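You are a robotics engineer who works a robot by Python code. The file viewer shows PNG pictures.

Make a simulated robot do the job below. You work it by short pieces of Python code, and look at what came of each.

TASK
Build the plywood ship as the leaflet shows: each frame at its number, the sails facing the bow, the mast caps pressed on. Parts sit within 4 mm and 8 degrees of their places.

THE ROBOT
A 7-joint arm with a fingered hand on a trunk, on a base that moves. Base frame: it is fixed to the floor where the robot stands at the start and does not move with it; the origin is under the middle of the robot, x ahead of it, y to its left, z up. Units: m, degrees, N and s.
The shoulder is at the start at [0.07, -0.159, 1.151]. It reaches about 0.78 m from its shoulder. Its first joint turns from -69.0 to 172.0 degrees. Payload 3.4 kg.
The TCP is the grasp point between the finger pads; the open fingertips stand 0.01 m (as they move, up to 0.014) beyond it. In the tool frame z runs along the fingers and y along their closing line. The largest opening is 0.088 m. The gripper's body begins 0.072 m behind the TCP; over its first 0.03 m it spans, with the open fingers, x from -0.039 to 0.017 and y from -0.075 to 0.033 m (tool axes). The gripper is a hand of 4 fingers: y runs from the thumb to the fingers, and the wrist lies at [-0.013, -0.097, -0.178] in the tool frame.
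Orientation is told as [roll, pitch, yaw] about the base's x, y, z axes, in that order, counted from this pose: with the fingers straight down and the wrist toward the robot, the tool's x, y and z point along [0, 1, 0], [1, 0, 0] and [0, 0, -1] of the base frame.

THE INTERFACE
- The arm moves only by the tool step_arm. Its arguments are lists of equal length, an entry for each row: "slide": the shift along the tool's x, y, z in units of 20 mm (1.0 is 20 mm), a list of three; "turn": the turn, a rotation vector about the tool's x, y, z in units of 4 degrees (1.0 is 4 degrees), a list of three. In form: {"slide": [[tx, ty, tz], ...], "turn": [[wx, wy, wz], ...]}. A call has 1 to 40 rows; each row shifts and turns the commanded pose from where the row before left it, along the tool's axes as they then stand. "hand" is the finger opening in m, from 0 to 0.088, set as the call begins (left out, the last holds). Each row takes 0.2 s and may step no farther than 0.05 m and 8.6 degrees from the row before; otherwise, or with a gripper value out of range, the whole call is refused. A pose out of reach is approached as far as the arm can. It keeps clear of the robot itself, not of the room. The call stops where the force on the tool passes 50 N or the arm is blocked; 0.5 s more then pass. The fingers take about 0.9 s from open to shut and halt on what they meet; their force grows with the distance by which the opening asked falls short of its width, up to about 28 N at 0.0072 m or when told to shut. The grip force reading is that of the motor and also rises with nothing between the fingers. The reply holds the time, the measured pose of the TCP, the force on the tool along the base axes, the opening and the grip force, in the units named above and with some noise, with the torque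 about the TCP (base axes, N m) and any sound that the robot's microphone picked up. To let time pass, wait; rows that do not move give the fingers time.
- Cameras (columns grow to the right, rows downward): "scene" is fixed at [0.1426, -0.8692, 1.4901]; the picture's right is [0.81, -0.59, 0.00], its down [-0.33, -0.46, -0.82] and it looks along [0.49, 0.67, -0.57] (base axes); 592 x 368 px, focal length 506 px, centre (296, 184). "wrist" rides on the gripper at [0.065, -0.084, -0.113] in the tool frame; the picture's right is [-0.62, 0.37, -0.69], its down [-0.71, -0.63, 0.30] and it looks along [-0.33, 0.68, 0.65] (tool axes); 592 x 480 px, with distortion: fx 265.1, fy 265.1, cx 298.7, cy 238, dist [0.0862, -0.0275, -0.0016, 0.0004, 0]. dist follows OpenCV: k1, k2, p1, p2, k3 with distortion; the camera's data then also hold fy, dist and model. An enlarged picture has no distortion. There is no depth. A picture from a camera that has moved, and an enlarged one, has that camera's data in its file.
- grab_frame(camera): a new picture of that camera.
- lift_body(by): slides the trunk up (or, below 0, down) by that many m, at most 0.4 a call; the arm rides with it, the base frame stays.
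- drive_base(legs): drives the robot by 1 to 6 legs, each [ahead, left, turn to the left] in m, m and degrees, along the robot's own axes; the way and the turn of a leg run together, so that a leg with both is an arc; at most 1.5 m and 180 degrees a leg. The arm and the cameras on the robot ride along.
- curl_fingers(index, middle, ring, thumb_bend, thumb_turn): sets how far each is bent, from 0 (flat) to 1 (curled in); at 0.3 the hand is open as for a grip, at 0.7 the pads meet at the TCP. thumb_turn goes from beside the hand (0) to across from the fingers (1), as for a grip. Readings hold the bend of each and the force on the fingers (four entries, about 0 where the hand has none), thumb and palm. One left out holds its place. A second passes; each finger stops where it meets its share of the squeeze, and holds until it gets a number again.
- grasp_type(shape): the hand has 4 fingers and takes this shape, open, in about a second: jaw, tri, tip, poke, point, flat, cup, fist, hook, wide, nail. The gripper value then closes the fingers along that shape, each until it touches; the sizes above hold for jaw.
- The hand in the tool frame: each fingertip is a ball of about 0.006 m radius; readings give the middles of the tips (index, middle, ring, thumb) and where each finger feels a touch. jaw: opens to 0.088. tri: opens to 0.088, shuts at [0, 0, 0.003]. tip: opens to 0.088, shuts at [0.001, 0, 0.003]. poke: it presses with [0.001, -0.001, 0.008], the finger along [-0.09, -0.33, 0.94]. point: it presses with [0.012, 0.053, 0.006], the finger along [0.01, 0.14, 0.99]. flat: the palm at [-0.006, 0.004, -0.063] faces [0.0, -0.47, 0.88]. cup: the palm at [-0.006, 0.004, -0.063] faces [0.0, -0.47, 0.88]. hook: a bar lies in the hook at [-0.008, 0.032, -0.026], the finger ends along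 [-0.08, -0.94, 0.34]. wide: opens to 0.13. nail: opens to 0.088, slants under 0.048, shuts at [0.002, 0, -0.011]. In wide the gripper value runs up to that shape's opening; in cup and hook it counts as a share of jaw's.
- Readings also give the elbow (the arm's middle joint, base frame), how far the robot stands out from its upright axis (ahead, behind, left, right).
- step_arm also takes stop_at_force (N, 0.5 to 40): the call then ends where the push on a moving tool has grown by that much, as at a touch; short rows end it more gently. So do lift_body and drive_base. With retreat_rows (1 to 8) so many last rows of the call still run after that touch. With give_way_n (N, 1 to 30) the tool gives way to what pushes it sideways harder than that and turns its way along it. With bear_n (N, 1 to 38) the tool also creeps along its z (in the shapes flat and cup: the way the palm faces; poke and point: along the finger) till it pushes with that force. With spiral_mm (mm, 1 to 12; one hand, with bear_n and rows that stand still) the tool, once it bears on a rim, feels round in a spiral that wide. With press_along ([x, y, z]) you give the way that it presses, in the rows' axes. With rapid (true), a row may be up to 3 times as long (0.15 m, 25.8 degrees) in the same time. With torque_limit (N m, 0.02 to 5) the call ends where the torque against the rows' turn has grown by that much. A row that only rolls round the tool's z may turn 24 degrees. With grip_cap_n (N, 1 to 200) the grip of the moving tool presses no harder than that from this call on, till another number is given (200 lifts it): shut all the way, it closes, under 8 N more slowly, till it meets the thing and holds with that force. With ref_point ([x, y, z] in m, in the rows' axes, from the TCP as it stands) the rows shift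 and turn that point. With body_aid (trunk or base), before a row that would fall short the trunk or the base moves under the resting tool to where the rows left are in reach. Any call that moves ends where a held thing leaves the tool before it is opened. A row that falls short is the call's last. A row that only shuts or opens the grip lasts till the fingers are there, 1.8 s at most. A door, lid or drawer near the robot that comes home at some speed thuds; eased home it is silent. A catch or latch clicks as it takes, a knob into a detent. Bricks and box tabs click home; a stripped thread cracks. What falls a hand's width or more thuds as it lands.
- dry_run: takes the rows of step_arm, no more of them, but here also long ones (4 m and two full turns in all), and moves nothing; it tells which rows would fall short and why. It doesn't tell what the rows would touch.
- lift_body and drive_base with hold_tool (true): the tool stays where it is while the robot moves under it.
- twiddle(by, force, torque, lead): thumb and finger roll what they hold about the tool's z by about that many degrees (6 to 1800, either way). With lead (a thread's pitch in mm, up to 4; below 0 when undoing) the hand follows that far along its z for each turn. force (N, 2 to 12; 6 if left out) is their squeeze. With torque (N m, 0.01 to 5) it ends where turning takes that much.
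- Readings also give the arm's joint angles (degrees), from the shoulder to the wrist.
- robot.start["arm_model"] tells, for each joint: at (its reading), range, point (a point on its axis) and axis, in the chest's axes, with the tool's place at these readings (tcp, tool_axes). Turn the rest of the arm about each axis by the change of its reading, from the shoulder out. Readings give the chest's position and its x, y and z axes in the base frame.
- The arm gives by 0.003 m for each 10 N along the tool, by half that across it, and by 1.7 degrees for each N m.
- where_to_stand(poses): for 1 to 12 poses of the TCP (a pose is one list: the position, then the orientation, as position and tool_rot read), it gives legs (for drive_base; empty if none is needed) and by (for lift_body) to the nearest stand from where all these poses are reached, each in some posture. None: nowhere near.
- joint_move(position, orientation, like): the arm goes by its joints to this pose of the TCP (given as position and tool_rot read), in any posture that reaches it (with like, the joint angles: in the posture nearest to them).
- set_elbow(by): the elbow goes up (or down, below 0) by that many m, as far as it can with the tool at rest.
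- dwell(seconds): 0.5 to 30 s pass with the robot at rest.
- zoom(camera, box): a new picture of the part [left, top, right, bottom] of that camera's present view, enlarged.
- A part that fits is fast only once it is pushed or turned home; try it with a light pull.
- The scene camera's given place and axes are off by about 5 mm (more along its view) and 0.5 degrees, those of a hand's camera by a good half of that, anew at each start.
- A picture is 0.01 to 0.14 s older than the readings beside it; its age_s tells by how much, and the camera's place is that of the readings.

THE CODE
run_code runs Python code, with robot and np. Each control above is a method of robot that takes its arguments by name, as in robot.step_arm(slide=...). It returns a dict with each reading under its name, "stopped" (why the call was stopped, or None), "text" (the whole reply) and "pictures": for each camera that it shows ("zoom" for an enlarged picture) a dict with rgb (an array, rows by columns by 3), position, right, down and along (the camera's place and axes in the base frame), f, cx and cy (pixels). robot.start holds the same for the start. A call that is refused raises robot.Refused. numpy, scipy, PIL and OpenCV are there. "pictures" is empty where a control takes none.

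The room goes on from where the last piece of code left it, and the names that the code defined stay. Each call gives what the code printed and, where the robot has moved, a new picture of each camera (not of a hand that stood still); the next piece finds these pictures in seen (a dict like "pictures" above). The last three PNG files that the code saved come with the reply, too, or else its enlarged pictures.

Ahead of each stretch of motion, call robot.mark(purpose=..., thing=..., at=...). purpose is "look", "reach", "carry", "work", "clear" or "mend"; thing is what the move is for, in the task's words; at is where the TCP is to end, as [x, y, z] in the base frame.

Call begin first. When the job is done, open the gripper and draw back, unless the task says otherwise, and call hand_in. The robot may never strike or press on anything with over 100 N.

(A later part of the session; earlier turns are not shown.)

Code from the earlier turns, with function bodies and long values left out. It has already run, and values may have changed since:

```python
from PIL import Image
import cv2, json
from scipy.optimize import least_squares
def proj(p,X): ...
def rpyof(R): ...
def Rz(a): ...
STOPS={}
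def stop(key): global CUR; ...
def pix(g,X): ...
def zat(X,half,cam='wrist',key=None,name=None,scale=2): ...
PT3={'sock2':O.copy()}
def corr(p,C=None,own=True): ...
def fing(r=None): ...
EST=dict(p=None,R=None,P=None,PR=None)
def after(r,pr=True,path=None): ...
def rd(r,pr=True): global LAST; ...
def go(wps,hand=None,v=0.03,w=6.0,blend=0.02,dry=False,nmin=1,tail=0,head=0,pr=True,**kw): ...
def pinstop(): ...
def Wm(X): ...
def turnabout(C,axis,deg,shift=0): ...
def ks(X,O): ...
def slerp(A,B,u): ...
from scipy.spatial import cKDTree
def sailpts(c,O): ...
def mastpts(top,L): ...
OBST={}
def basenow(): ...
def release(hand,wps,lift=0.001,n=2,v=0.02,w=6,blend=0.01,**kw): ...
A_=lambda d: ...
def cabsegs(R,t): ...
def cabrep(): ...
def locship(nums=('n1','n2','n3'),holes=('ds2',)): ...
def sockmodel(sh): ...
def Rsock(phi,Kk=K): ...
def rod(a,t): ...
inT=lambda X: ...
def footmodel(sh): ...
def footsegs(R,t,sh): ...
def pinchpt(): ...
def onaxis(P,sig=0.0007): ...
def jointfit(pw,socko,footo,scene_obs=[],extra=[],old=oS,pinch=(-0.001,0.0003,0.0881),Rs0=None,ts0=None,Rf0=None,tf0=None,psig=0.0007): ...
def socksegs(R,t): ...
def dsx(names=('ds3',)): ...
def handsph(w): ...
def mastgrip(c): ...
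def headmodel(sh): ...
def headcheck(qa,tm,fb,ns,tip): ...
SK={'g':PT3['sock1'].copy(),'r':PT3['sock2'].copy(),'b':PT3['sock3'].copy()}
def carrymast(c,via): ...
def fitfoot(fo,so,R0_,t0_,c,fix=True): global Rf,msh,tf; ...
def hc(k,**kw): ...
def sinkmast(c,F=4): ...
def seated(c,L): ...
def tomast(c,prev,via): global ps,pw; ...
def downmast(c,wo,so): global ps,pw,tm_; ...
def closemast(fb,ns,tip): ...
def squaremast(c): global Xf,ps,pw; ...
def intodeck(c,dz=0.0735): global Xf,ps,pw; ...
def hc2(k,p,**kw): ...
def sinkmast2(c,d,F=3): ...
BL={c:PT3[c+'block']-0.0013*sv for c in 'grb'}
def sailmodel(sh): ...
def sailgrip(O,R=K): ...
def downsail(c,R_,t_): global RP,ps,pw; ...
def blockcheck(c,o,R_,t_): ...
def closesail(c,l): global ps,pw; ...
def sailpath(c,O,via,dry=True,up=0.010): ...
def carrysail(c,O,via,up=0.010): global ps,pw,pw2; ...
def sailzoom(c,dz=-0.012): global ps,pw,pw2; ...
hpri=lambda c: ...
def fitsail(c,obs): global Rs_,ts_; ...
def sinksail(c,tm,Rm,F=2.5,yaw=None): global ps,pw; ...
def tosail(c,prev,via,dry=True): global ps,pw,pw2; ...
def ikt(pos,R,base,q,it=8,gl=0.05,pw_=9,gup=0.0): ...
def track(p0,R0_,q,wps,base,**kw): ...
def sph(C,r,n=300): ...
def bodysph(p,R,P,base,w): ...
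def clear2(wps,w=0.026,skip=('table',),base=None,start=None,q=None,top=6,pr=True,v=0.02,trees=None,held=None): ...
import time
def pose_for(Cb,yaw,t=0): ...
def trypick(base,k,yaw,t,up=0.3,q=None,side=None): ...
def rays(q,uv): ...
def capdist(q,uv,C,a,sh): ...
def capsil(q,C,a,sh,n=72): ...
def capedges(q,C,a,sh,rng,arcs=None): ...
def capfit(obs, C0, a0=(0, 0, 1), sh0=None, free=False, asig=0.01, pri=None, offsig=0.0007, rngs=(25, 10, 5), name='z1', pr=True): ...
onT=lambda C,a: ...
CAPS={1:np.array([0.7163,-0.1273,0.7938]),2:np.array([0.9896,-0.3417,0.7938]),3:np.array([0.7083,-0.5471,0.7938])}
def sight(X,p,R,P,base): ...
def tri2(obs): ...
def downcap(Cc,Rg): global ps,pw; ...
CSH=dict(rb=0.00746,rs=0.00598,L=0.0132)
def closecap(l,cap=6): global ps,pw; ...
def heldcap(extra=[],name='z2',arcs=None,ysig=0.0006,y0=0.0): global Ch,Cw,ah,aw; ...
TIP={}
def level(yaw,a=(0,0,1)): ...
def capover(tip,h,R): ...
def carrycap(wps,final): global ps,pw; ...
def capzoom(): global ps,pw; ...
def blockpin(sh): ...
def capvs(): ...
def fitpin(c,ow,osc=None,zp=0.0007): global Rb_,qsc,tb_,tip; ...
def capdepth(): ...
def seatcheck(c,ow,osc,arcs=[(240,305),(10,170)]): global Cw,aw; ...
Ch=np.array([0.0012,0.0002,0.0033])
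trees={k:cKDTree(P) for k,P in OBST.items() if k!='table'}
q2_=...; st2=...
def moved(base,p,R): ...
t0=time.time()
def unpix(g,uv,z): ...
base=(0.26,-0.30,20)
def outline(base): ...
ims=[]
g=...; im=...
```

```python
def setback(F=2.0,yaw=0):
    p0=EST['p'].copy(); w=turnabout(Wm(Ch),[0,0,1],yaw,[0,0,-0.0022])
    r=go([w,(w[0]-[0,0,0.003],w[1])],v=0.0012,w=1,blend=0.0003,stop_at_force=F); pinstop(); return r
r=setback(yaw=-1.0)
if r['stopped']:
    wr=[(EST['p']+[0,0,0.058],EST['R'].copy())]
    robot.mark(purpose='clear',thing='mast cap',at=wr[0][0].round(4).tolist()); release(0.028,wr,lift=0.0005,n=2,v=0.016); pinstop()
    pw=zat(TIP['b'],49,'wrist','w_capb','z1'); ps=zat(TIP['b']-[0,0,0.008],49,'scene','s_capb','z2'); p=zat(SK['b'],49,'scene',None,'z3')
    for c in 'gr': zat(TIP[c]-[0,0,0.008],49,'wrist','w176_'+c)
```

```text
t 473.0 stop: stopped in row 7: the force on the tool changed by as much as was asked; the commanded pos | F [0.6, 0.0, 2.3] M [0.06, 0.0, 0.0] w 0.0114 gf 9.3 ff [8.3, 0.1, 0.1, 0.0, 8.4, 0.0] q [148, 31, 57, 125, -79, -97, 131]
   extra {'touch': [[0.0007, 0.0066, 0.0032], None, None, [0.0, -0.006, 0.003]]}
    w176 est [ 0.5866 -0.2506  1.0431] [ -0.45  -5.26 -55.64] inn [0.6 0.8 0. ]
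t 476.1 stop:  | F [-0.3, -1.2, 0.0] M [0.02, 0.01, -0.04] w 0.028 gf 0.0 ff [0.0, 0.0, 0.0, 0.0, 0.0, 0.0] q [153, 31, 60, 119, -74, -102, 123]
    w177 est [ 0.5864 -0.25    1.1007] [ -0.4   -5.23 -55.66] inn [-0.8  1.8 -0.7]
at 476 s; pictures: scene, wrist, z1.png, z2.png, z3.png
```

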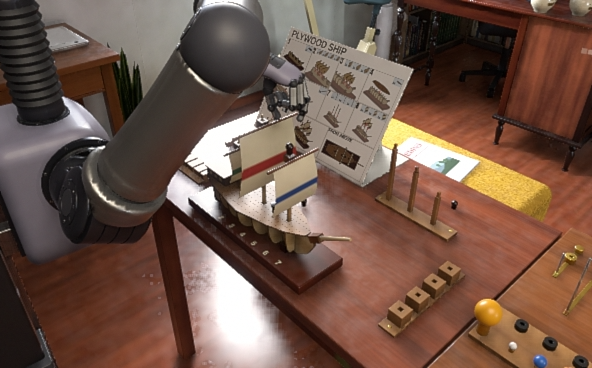

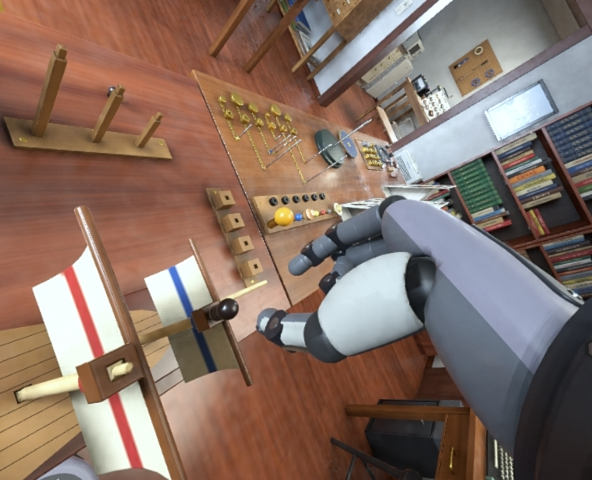

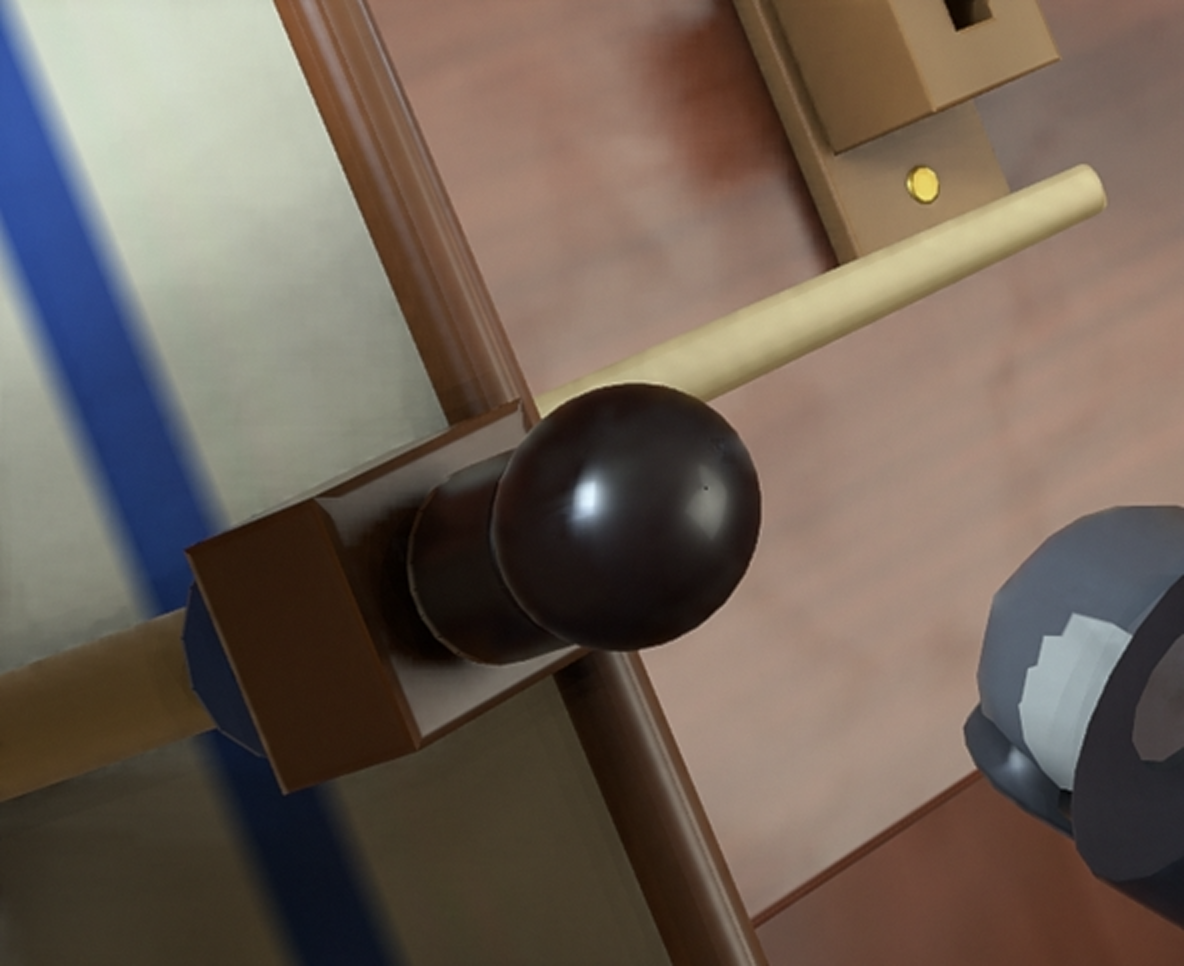

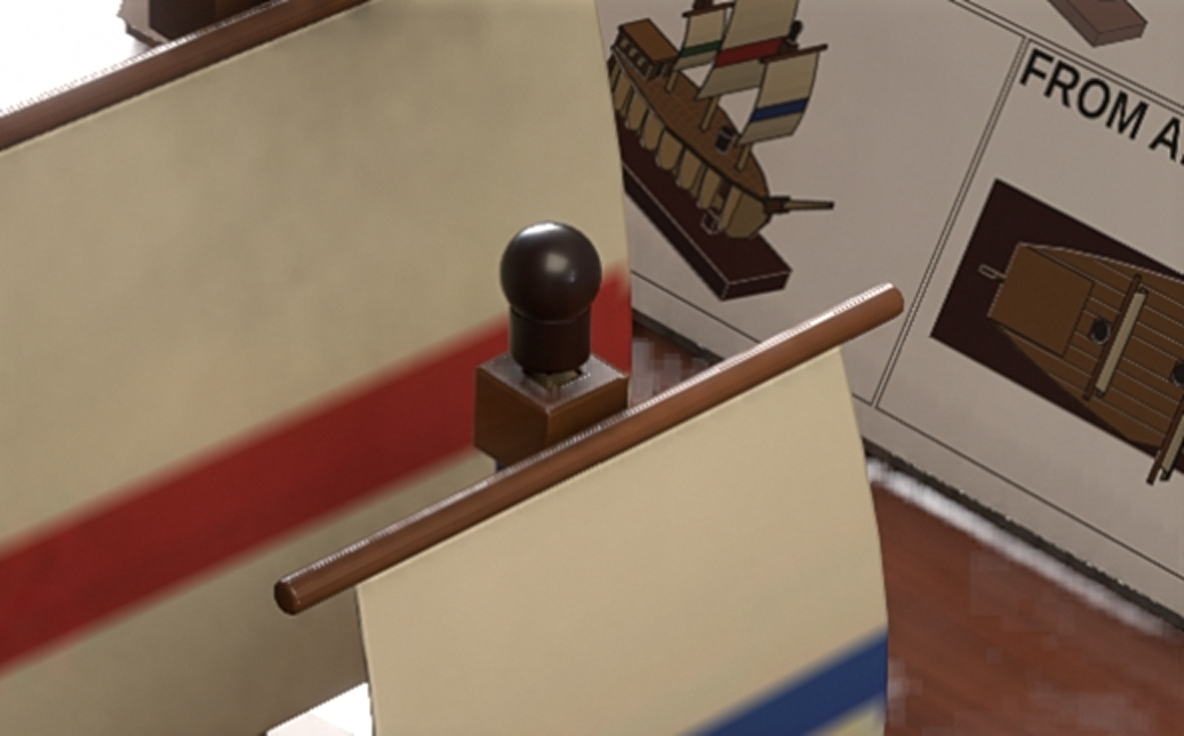

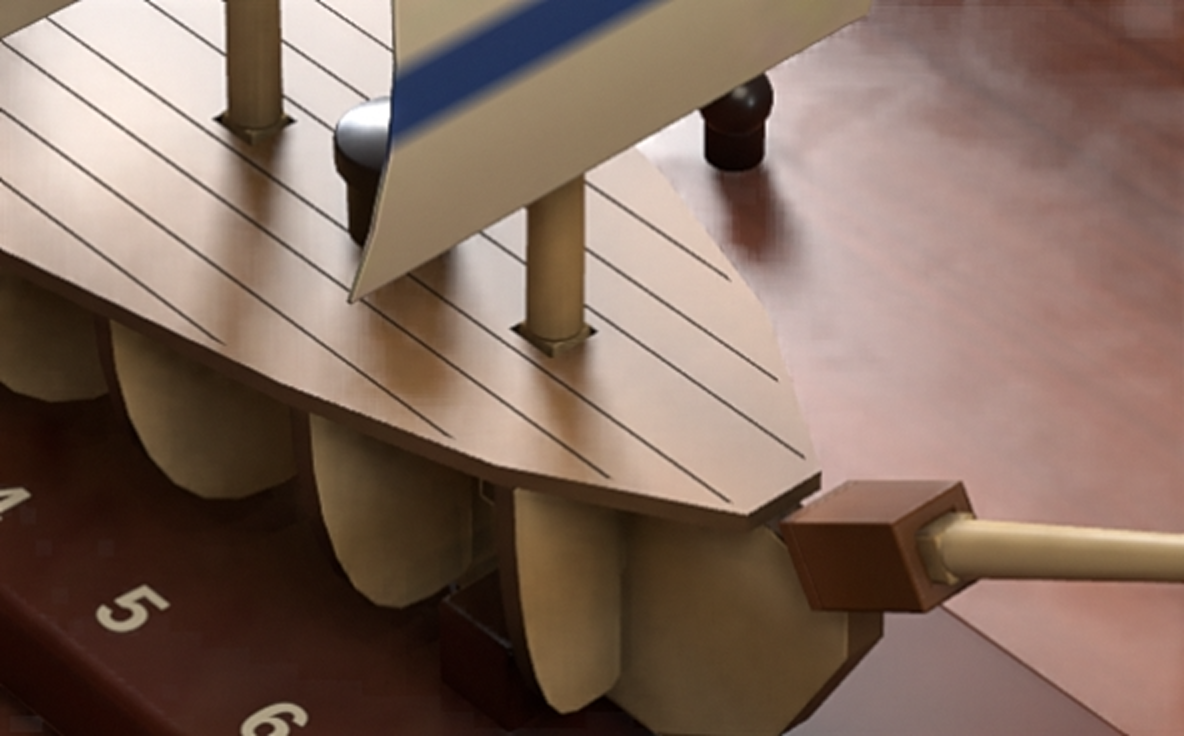

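```python
X,Y,H=LAST['robot x, y, heading']; tgt=(0.262,-0.298,20.0); dth=tgt[2]-H; th_r=np.radians(dth)
d=Rz(-H)@np.array([tgt[0]-X,tgt[1]-Y,0]); leg=Rz(-dth/2)@d*(th_r/2)/np.sin(th_r/2); print(leg,dth)
pg2,Rg2=pose_for(CAPS[2],45,-8)
robot.mark(purpose='reach',thing='mast cap',at=pg2.round(4).tolist())
r=after(robot.drive_base(legs=[[float(leg[0]),float(leg[1]),float(dth)]])); pinstop(); print(r['robot x, y, heading'],r['chest position'],r['elbow'])
```

```text
[ 0.0475 -0.1693  0.    ] 20.3
t 478.0 stop:  | F [0.1, 0.0, -0.3] M [0.0, 0.01, -0.03] w 0.028 gf 0.1 ff [0.0, 0.0, 0.0, 0.1, 0.0, 0.1] q [153, 31, 60, 119, -75, -102, 123]
    w178 est [ 0.6764 -0.2642  1.1002] [ -0.39  -5.43 -35.73] inn [0. 0. 0.]
[0.2635, -0.2985, 19.5] [0.2649, -0.2958, 1.0899] [0.5445, -0.4985, 1.3092]
at 478 s; pictures: scene, wrist
```

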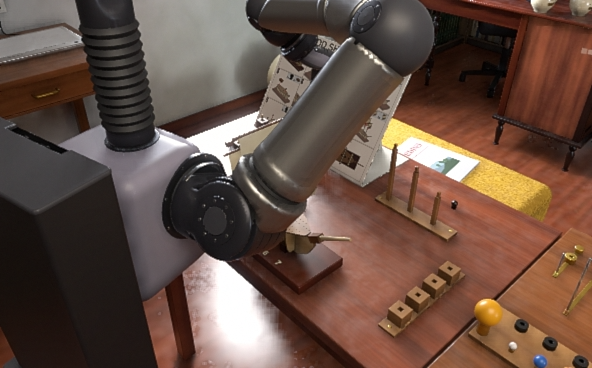

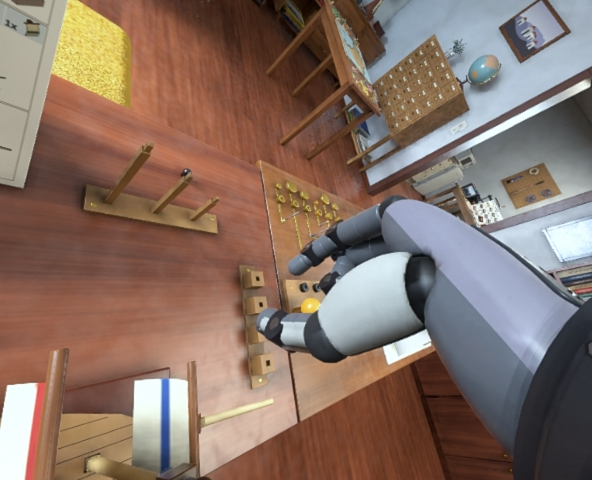

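```python
ims=[]
for nm,X in(('gpost',BL['g']-[0,0,0.002]),('rpost',BL['r']-[0,0,0.002]),('ds3',PT3['kds3']),('cap2',CAPS[2])):
    p=zat(X,49,'wrist'); q_=corr(p); im=p['rgb'].copy(); u=proj(q_,X)/2; cv2.drawMarker(im,tuple(u.round().astype(int)),(0,255,0),cv2.MARKER_CROSS,16,1); ims.append(im); print(nm,'mm/px',round(1000*((X-q_['position'])@q_['along'])/q_['f'],3))
Image.fromarray(np.vstack([np.hstack(ims[:2]),np.hstack(ims[2:])])).save('z1.png')
R=EST['R'].copy(); wps=[(np.array([0.85,-0.38,1.03]),slerp(R,Rg2,0.8)),(pg2+[-0.012,-0.003,0.12],Rg2),(pg2+[0,0,0.036],Rg2)]
clear2(wps+[(pg2,Rg2)],0.028,top=7); go(wps+[(pg2,Rg2)],dry=True)
```

```text
gpost mm/px 0.27
rpost mm/px 0.189
ds3 mm/px 0.138
cap2 mm/px 0.314
err 0.0000 margin 14 q [89, 40, 64, 50, -62, -32, -29] el [0.65, -0.5, 1.07] | gpost 29 (cam 0.97), bpost 32 (cam 0.97), bsail 68 (thumb 0.03), rsail 75 (thumb 0.00), shipb 79 (thumb 0.00), rpost 88 (cam 0.93), shipr 103 (thumbb 0.00)
23 every row is in reach
at 478 s; pictures: scene, wrist, z1.png
```

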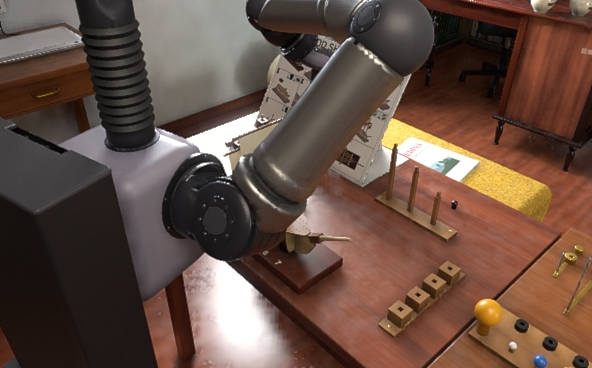

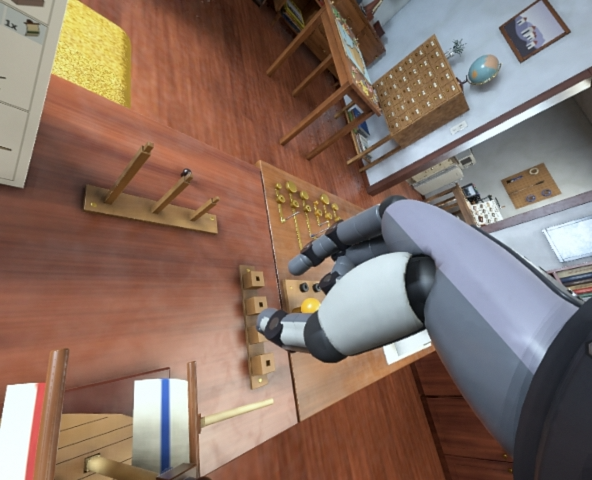

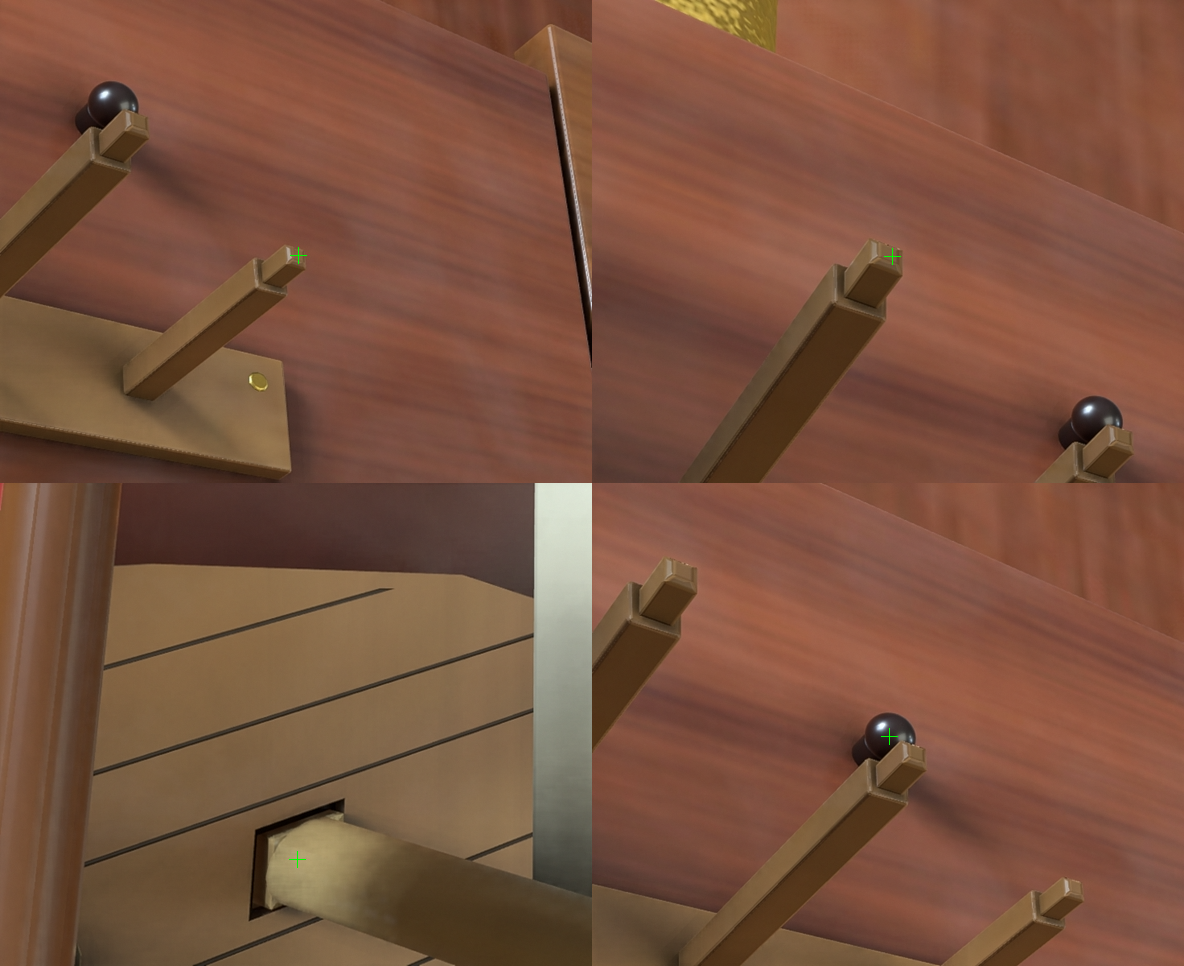

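```python
go(wps,v=0.035,w=7); fing(); pinstop(); print(LAST['elbow'],LAST['chest position'])
pw=zat(CAPS[2],49,'wrist',None,'z1'); ps=zat(CAPS[2]+[-0.04,0,0.06],70,'scene',None,'z2')
onT=lambda C,a:[(C[2]-0.7803-CSH['L'])/0.001]
Cc,_,_=capfit([(corr(pw),False,None)],CAPS[2],pri=onT,name='z3'); print(ks(Cc,CAPS[2]))
```

```text
t 482.7 stop:  | F [-0.6, 0.3, -0.6] M [-0.01, 0.0, 0.01] w 0.028 gf 0.0 ff [0.0, 0.0, 0.1, 0.0, 0.0, 0.0] q [96, 42, 58, 54, -61, -33, -25]
    w179 est [ 0.99   -0.3409  0.8339] [-7.99  0.13 44.97] inn [0.1 1.7 0. ]
   tips [[0.0003, 0.0201, 0.0029], [-0.007, -0.0026, -0.0402], [-0.0212, -0.0062, -0.0475], [0.0003, -0.0202, 0.0021]] ff [0.0, 0.0, 0.1, 0.0, 0.0, 0.0] {}
[0.652, -0.5012, 1.1015] [0.2654, -0.2956, 1.0897]
ball [ 988.1  -341.67  794.03] sd [0.49 0.05 0.61] axis(n,s)deg [ 0. -0.] sd [0. 0.] off [-0. -0. -0.]  rms 0.29
[-1.5  0.2  0.2]
at 483 s; pictures: scene, wrist, z1.png, z2.png, z3.png
```

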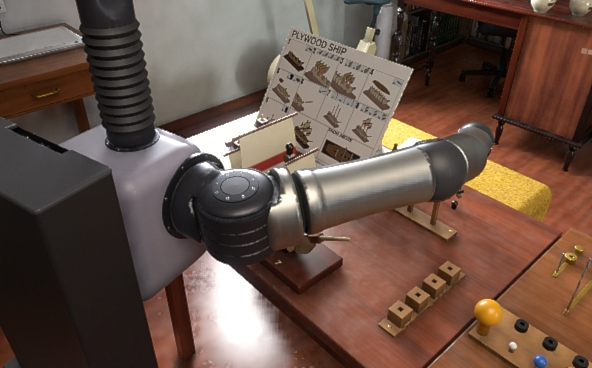

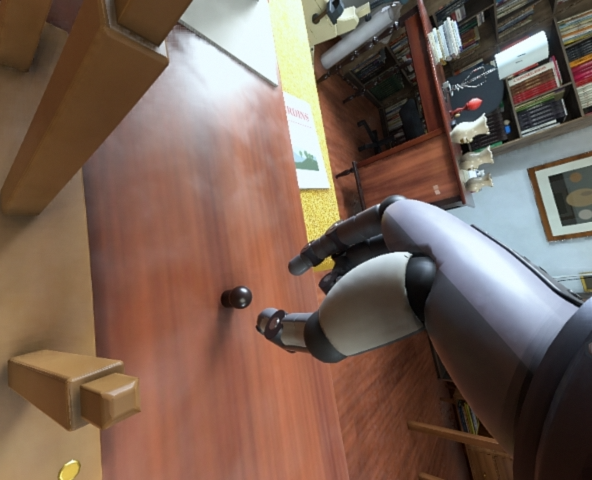

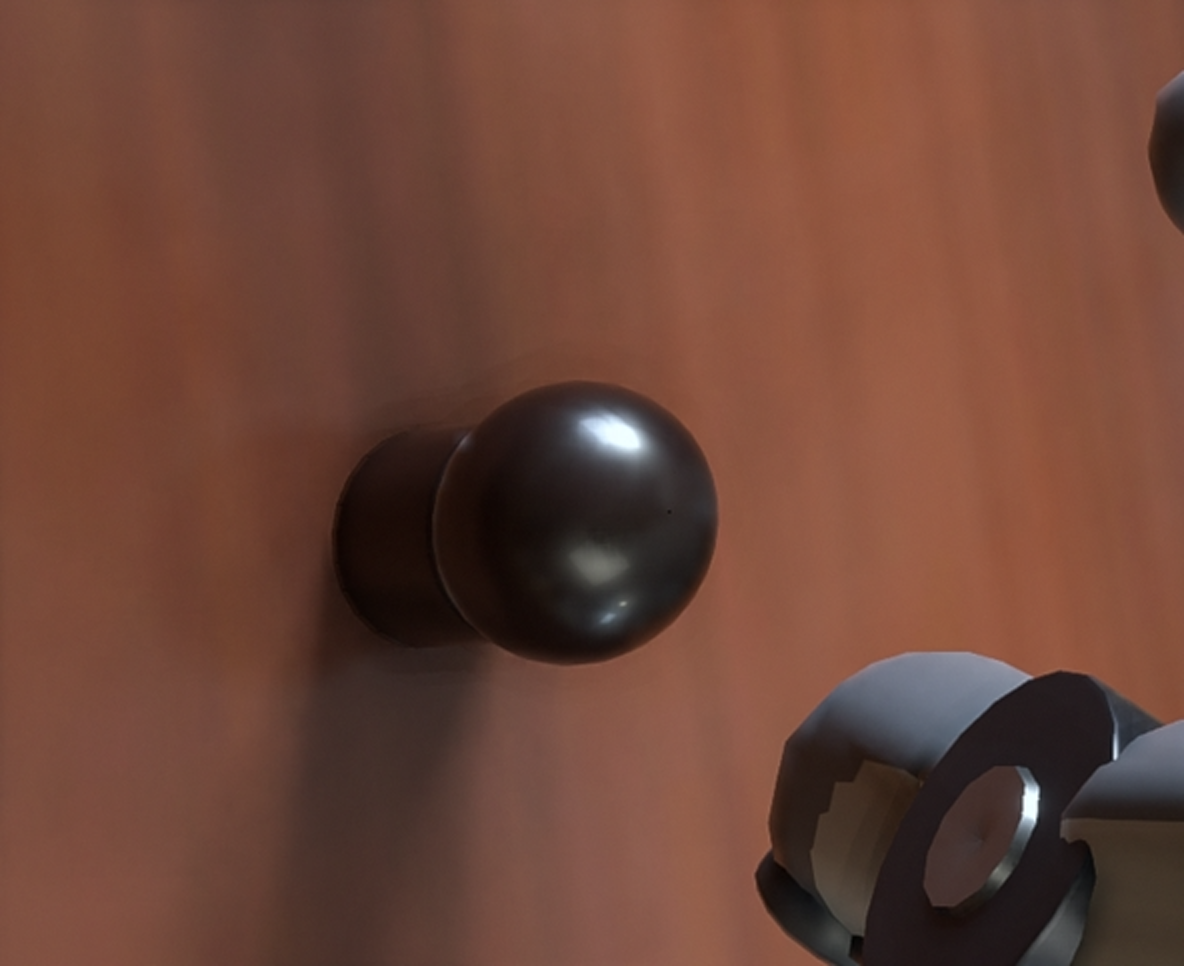

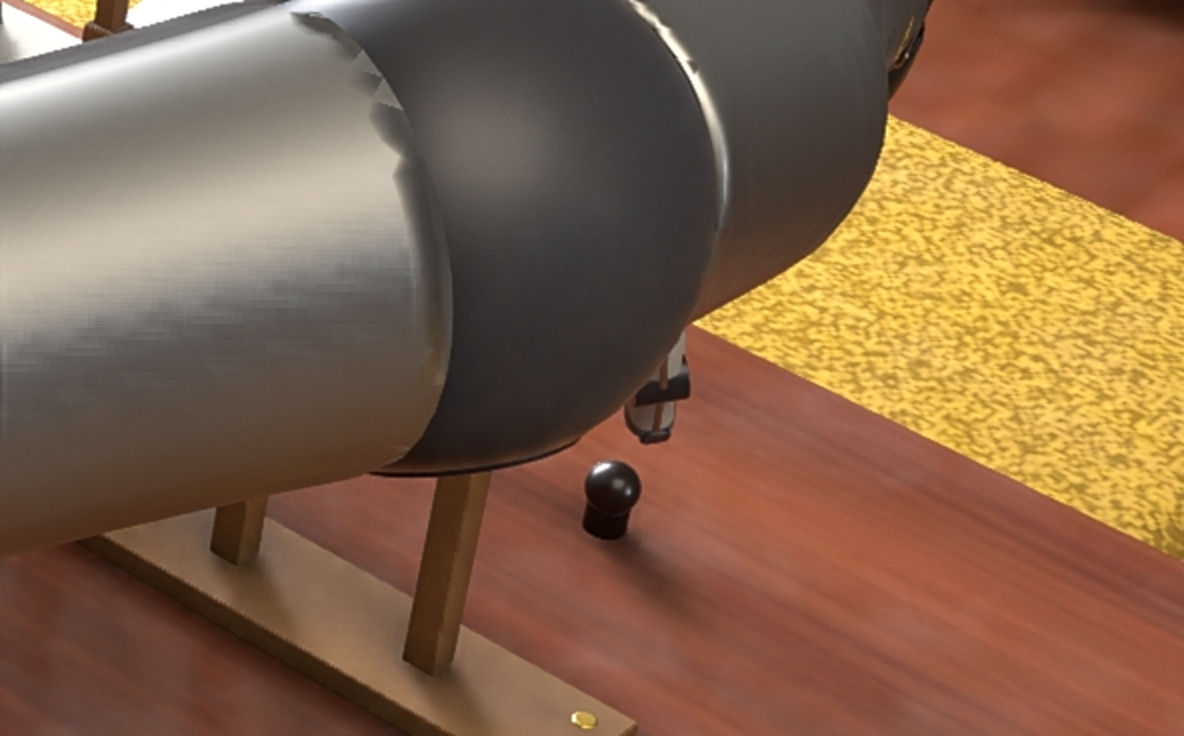

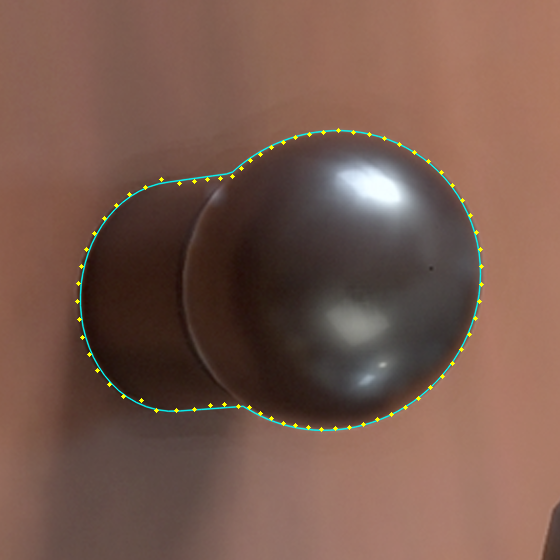

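```python
gC=np.array([0.0006,0.0002,0.0040])
def downcap(Cc,Rg):
    global pw,ps,lC
    pg=Cc-Rg@gC+[0,0,0.0008]
    go([(pg+[0,0,0.014],Rg),(pg,Rg)],v=0.009,blend=0.004); fing(); pinstop()
    pw=zat(Cc,49,'wrist',None,'z1')
    Cw,_,_=capfit([(corr(pw),False,None)],Cc,pri=onT,name='z2'); lC=EST['R'].T@(Cw-EST['p']); print('ball in tool',(lC*1000).round(2))
downcap(Cc,Rg2)
```

```text
t 484.4 stop:  | F [-0.1, 0.0, -0.5] M [-0.01, 0.01, -0.01] w 0.028 gf 0.0 ff [0.1, 0.0, 0.1, 0.1, 0.1, 0.0] q [90, 41, 61, 52, -63, -31, -27]
    w180 est [ 0.9881 -0.3416  0.7988] [-8.    0.06 44.97] inn [ 0.2  0.5 -0.1]
   tips [[0.0003, 0.0201, 0.0029], [-0.007, -0.0026, -0.0402], [-0.0212, -0.0062, -0.0475], [0.0003, -0.0202, 0.0021]] ff [0.1, 0.0, 0.1, 0.1, 0.1, 0.0] {}
ball [ 988.98 -341.54  793.72] sd [0.5  0.05 0.46] axis(n,s)deg [ 0. -0.] sd [0. 0.] off [-0. -0. -0.]  rms 0.31
ball in tool [0.13 0.71 5.16]
at 484 s; pictures: scene, wrist, z1.png, z2.png
```

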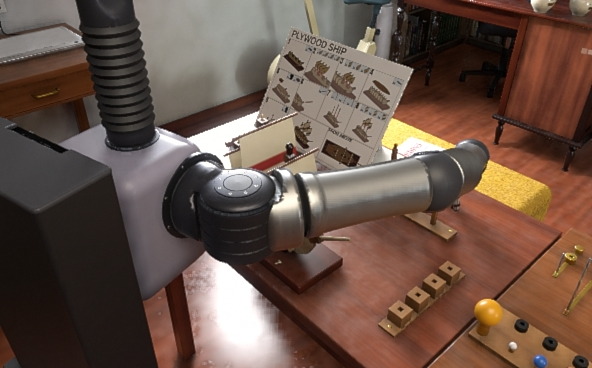

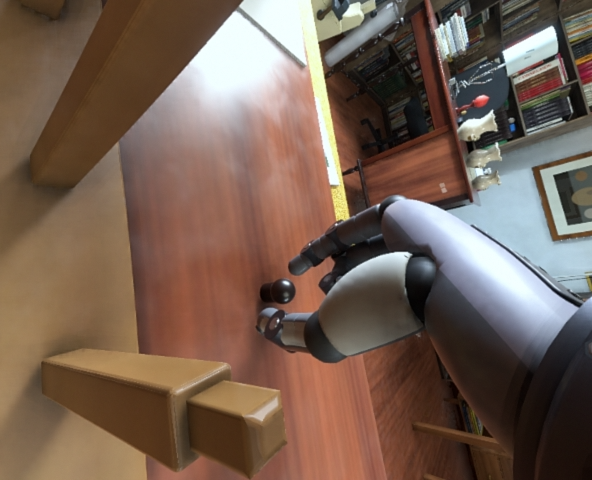

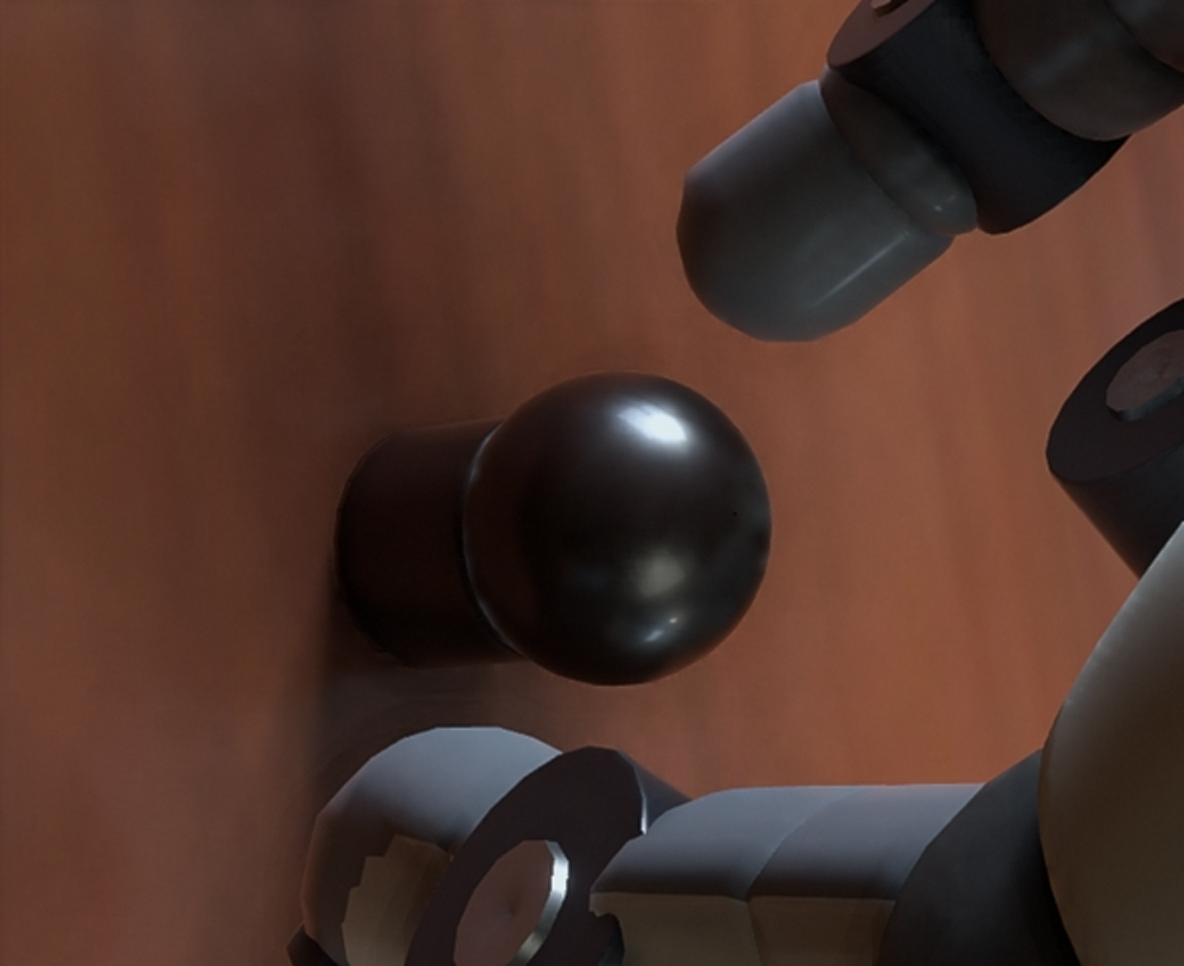

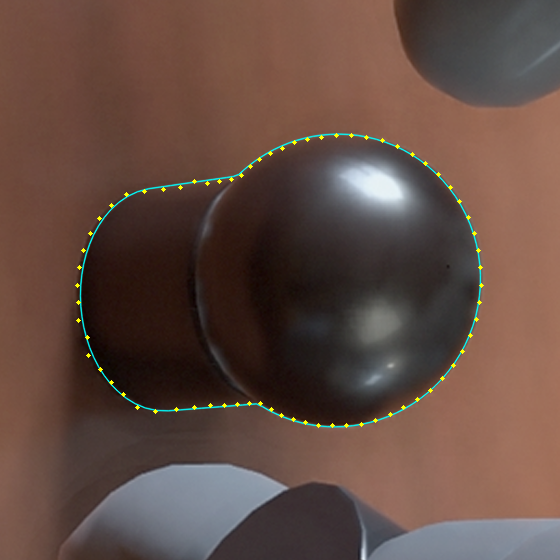

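```python
ah=EST['R'].T@np.array([0,0,1.0]); closecap(gC+(lC-gC)*0.7); Ch=gC.copy(); heldcap(name='z2')
Rp=level(35); ph=capover(TIP['g'],0.007,Rp); p0=EST['p'].copy(); R=EST['R'].copy()
wps=[(p0+[0,0,0.04],R),(p0+[-0.01,-0.003,0.17],R),(np.array([0.74,-0.13,1.07]),Rp),(ph+[0.045,0.012,0.03],Rp),(ph,Rp)]
print(rpyof(Rp)); clear2(wps+[(ph-[0,0,0.016],Rp)],0.015,v=0.015,top=8); go(wps,dry=True)
```

```text
t 487.6 stop:  | F [-0.1, 0.0, -0.1] M [0.03, -0.02, 0.02] w 0.0095 gf 6.0 ff [5.2, 0.0, 0.0, 0.0, 5.4, 0.0] q [90, 41, 61, 52, -62, -31, -27]
   extra {'mean force': [-0.12, 0.1, 0.29], 'touch': [[0.0002, 0.007, 0.0038], None, None, [-0.0007, -0.0067, 0.0029]]}
    w182 est [ 0.9882 -0.3414  0.7982] [-8.02  0.08 44.98] inn [-0.6  0.3  0.3]
   tips [[-0.0002, 0.0109, 0.0031], [-0.0072, -0.0033, -0.0483], [-0.0212, -0.0054, -0.0532], [0.0, -0.0113, 0.0034]] ff [5.2, 0.0, 0.0, 0.0, 5.4, 0.0] {'touch': [[0.0002, 0.007, 0.0038], None, None, [-0.0007, -0.0067, 0.0029]]}
ball [ 988.67 -341.57  794.25] sd [0.69 0.08 0.59] axis(n,s)deg [ 2.6 -0. ] sd [0.6 1.4] off [ 0. -0. -0.]  rms 0.31
in tool: ball [0.14 0.23 3.94] axis xy deg [-9.6  1.9]
[-9.6706 -1.8787 35.1589]
err 0.0000 margin 17 q [145, 11, 69, 126, -89, -65, 95] el [0.55, -0.39, 1.31] | shipg 7 (ind 0.98), gsail 11 (ind 0.98), bpost 34 (cam 0.00), gpost 35 (cam 0.00), rsail 40 (body2 0.98), shipr 45 (body2 0.98), rpost 73 (ind 0.40), cabin 97 (ind 0.98)
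26 every row is in reach
at 488 s; pictures: scene, wrist, z1.png, z2.png
```

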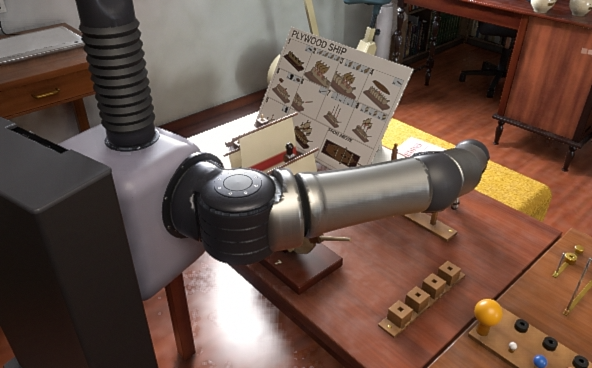

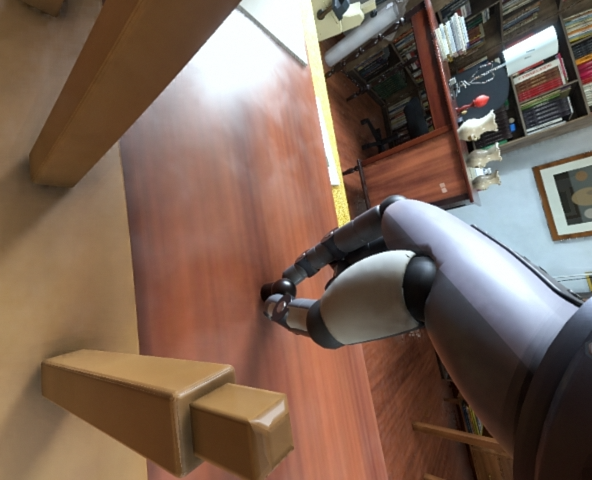

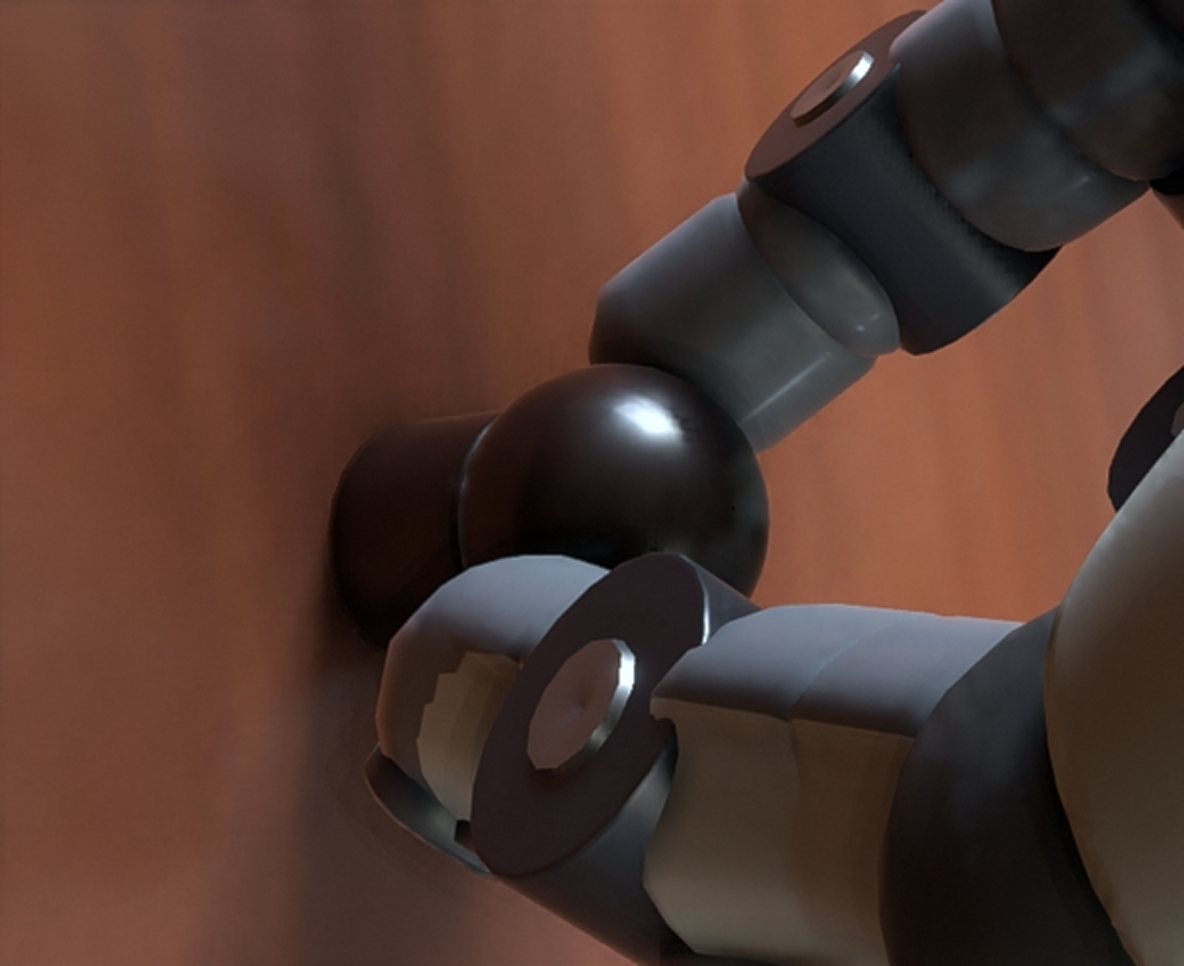

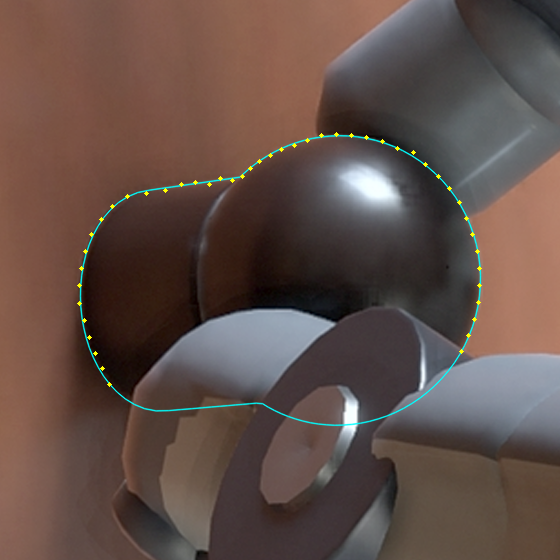

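```python
CSH['L']=0.01335; heldcap(name=None)
Rp=level(35); ph=capover(TIP['g'],0.007,Rp)
wps=[(p0+[0,0,0.04],R),(p0+[-0.01,-0.003,0.17],R),(np.array([0.74,-0.13,1.07]),Rp),(ph+[0.045,0.012,0.03],Rp),(ph,Rp)]
carrycap(wps,ph-[0,0,0.016])
```

```text
ball [ 988.73 -341.56  794.2 ] sd [0.69 0.08 0.59] axis(n,s)deg [1.7 0.1] sd [0.6 1.3] off [ 0. -0. -0.]  rms 0.31
in tool: ball [0.11 0.27 3.99] axis xy deg [-9.   1.3]
29
t 494.5 stop:  | F [0.0, -0.7, 0.2] M [0.01, -0.05, -0.01] w 0.0094 gf 5.8 ff [4.9, 0.0, 0.0, 0.1, 5.1, 0.0] q [151, 11, 67, 126, -83, -61, 91]
   extra {'touch': [[0.0006, 0.007, 0.0043], None, None, [0.0004, -0.0075, 0.0034]]}
    w183 est [ 0.5704 -0.0979  1.0198] [-8.99 -1.33 35.2 ] inn [-2.7 -2.  -0.6]
   tips [[0.0007, 0.0094, 0.0036], [-0.0074, -0.0017, -0.0497], [-0.0208, -0.0038, -0.055], [0.0, -0.0113, 0.0034]] ff [4.9, 0.0, 0.0, 0.1, 5.1, 0.0] {'touch': [[0.0006, 0.007, 0.0043], None, None, [0.0004, -0.0075, 0.0034]]}
[0.5304, -0.3984, 1.3303]
at 495 s; pictures: scene, wrist, z1.png, z2.png
```

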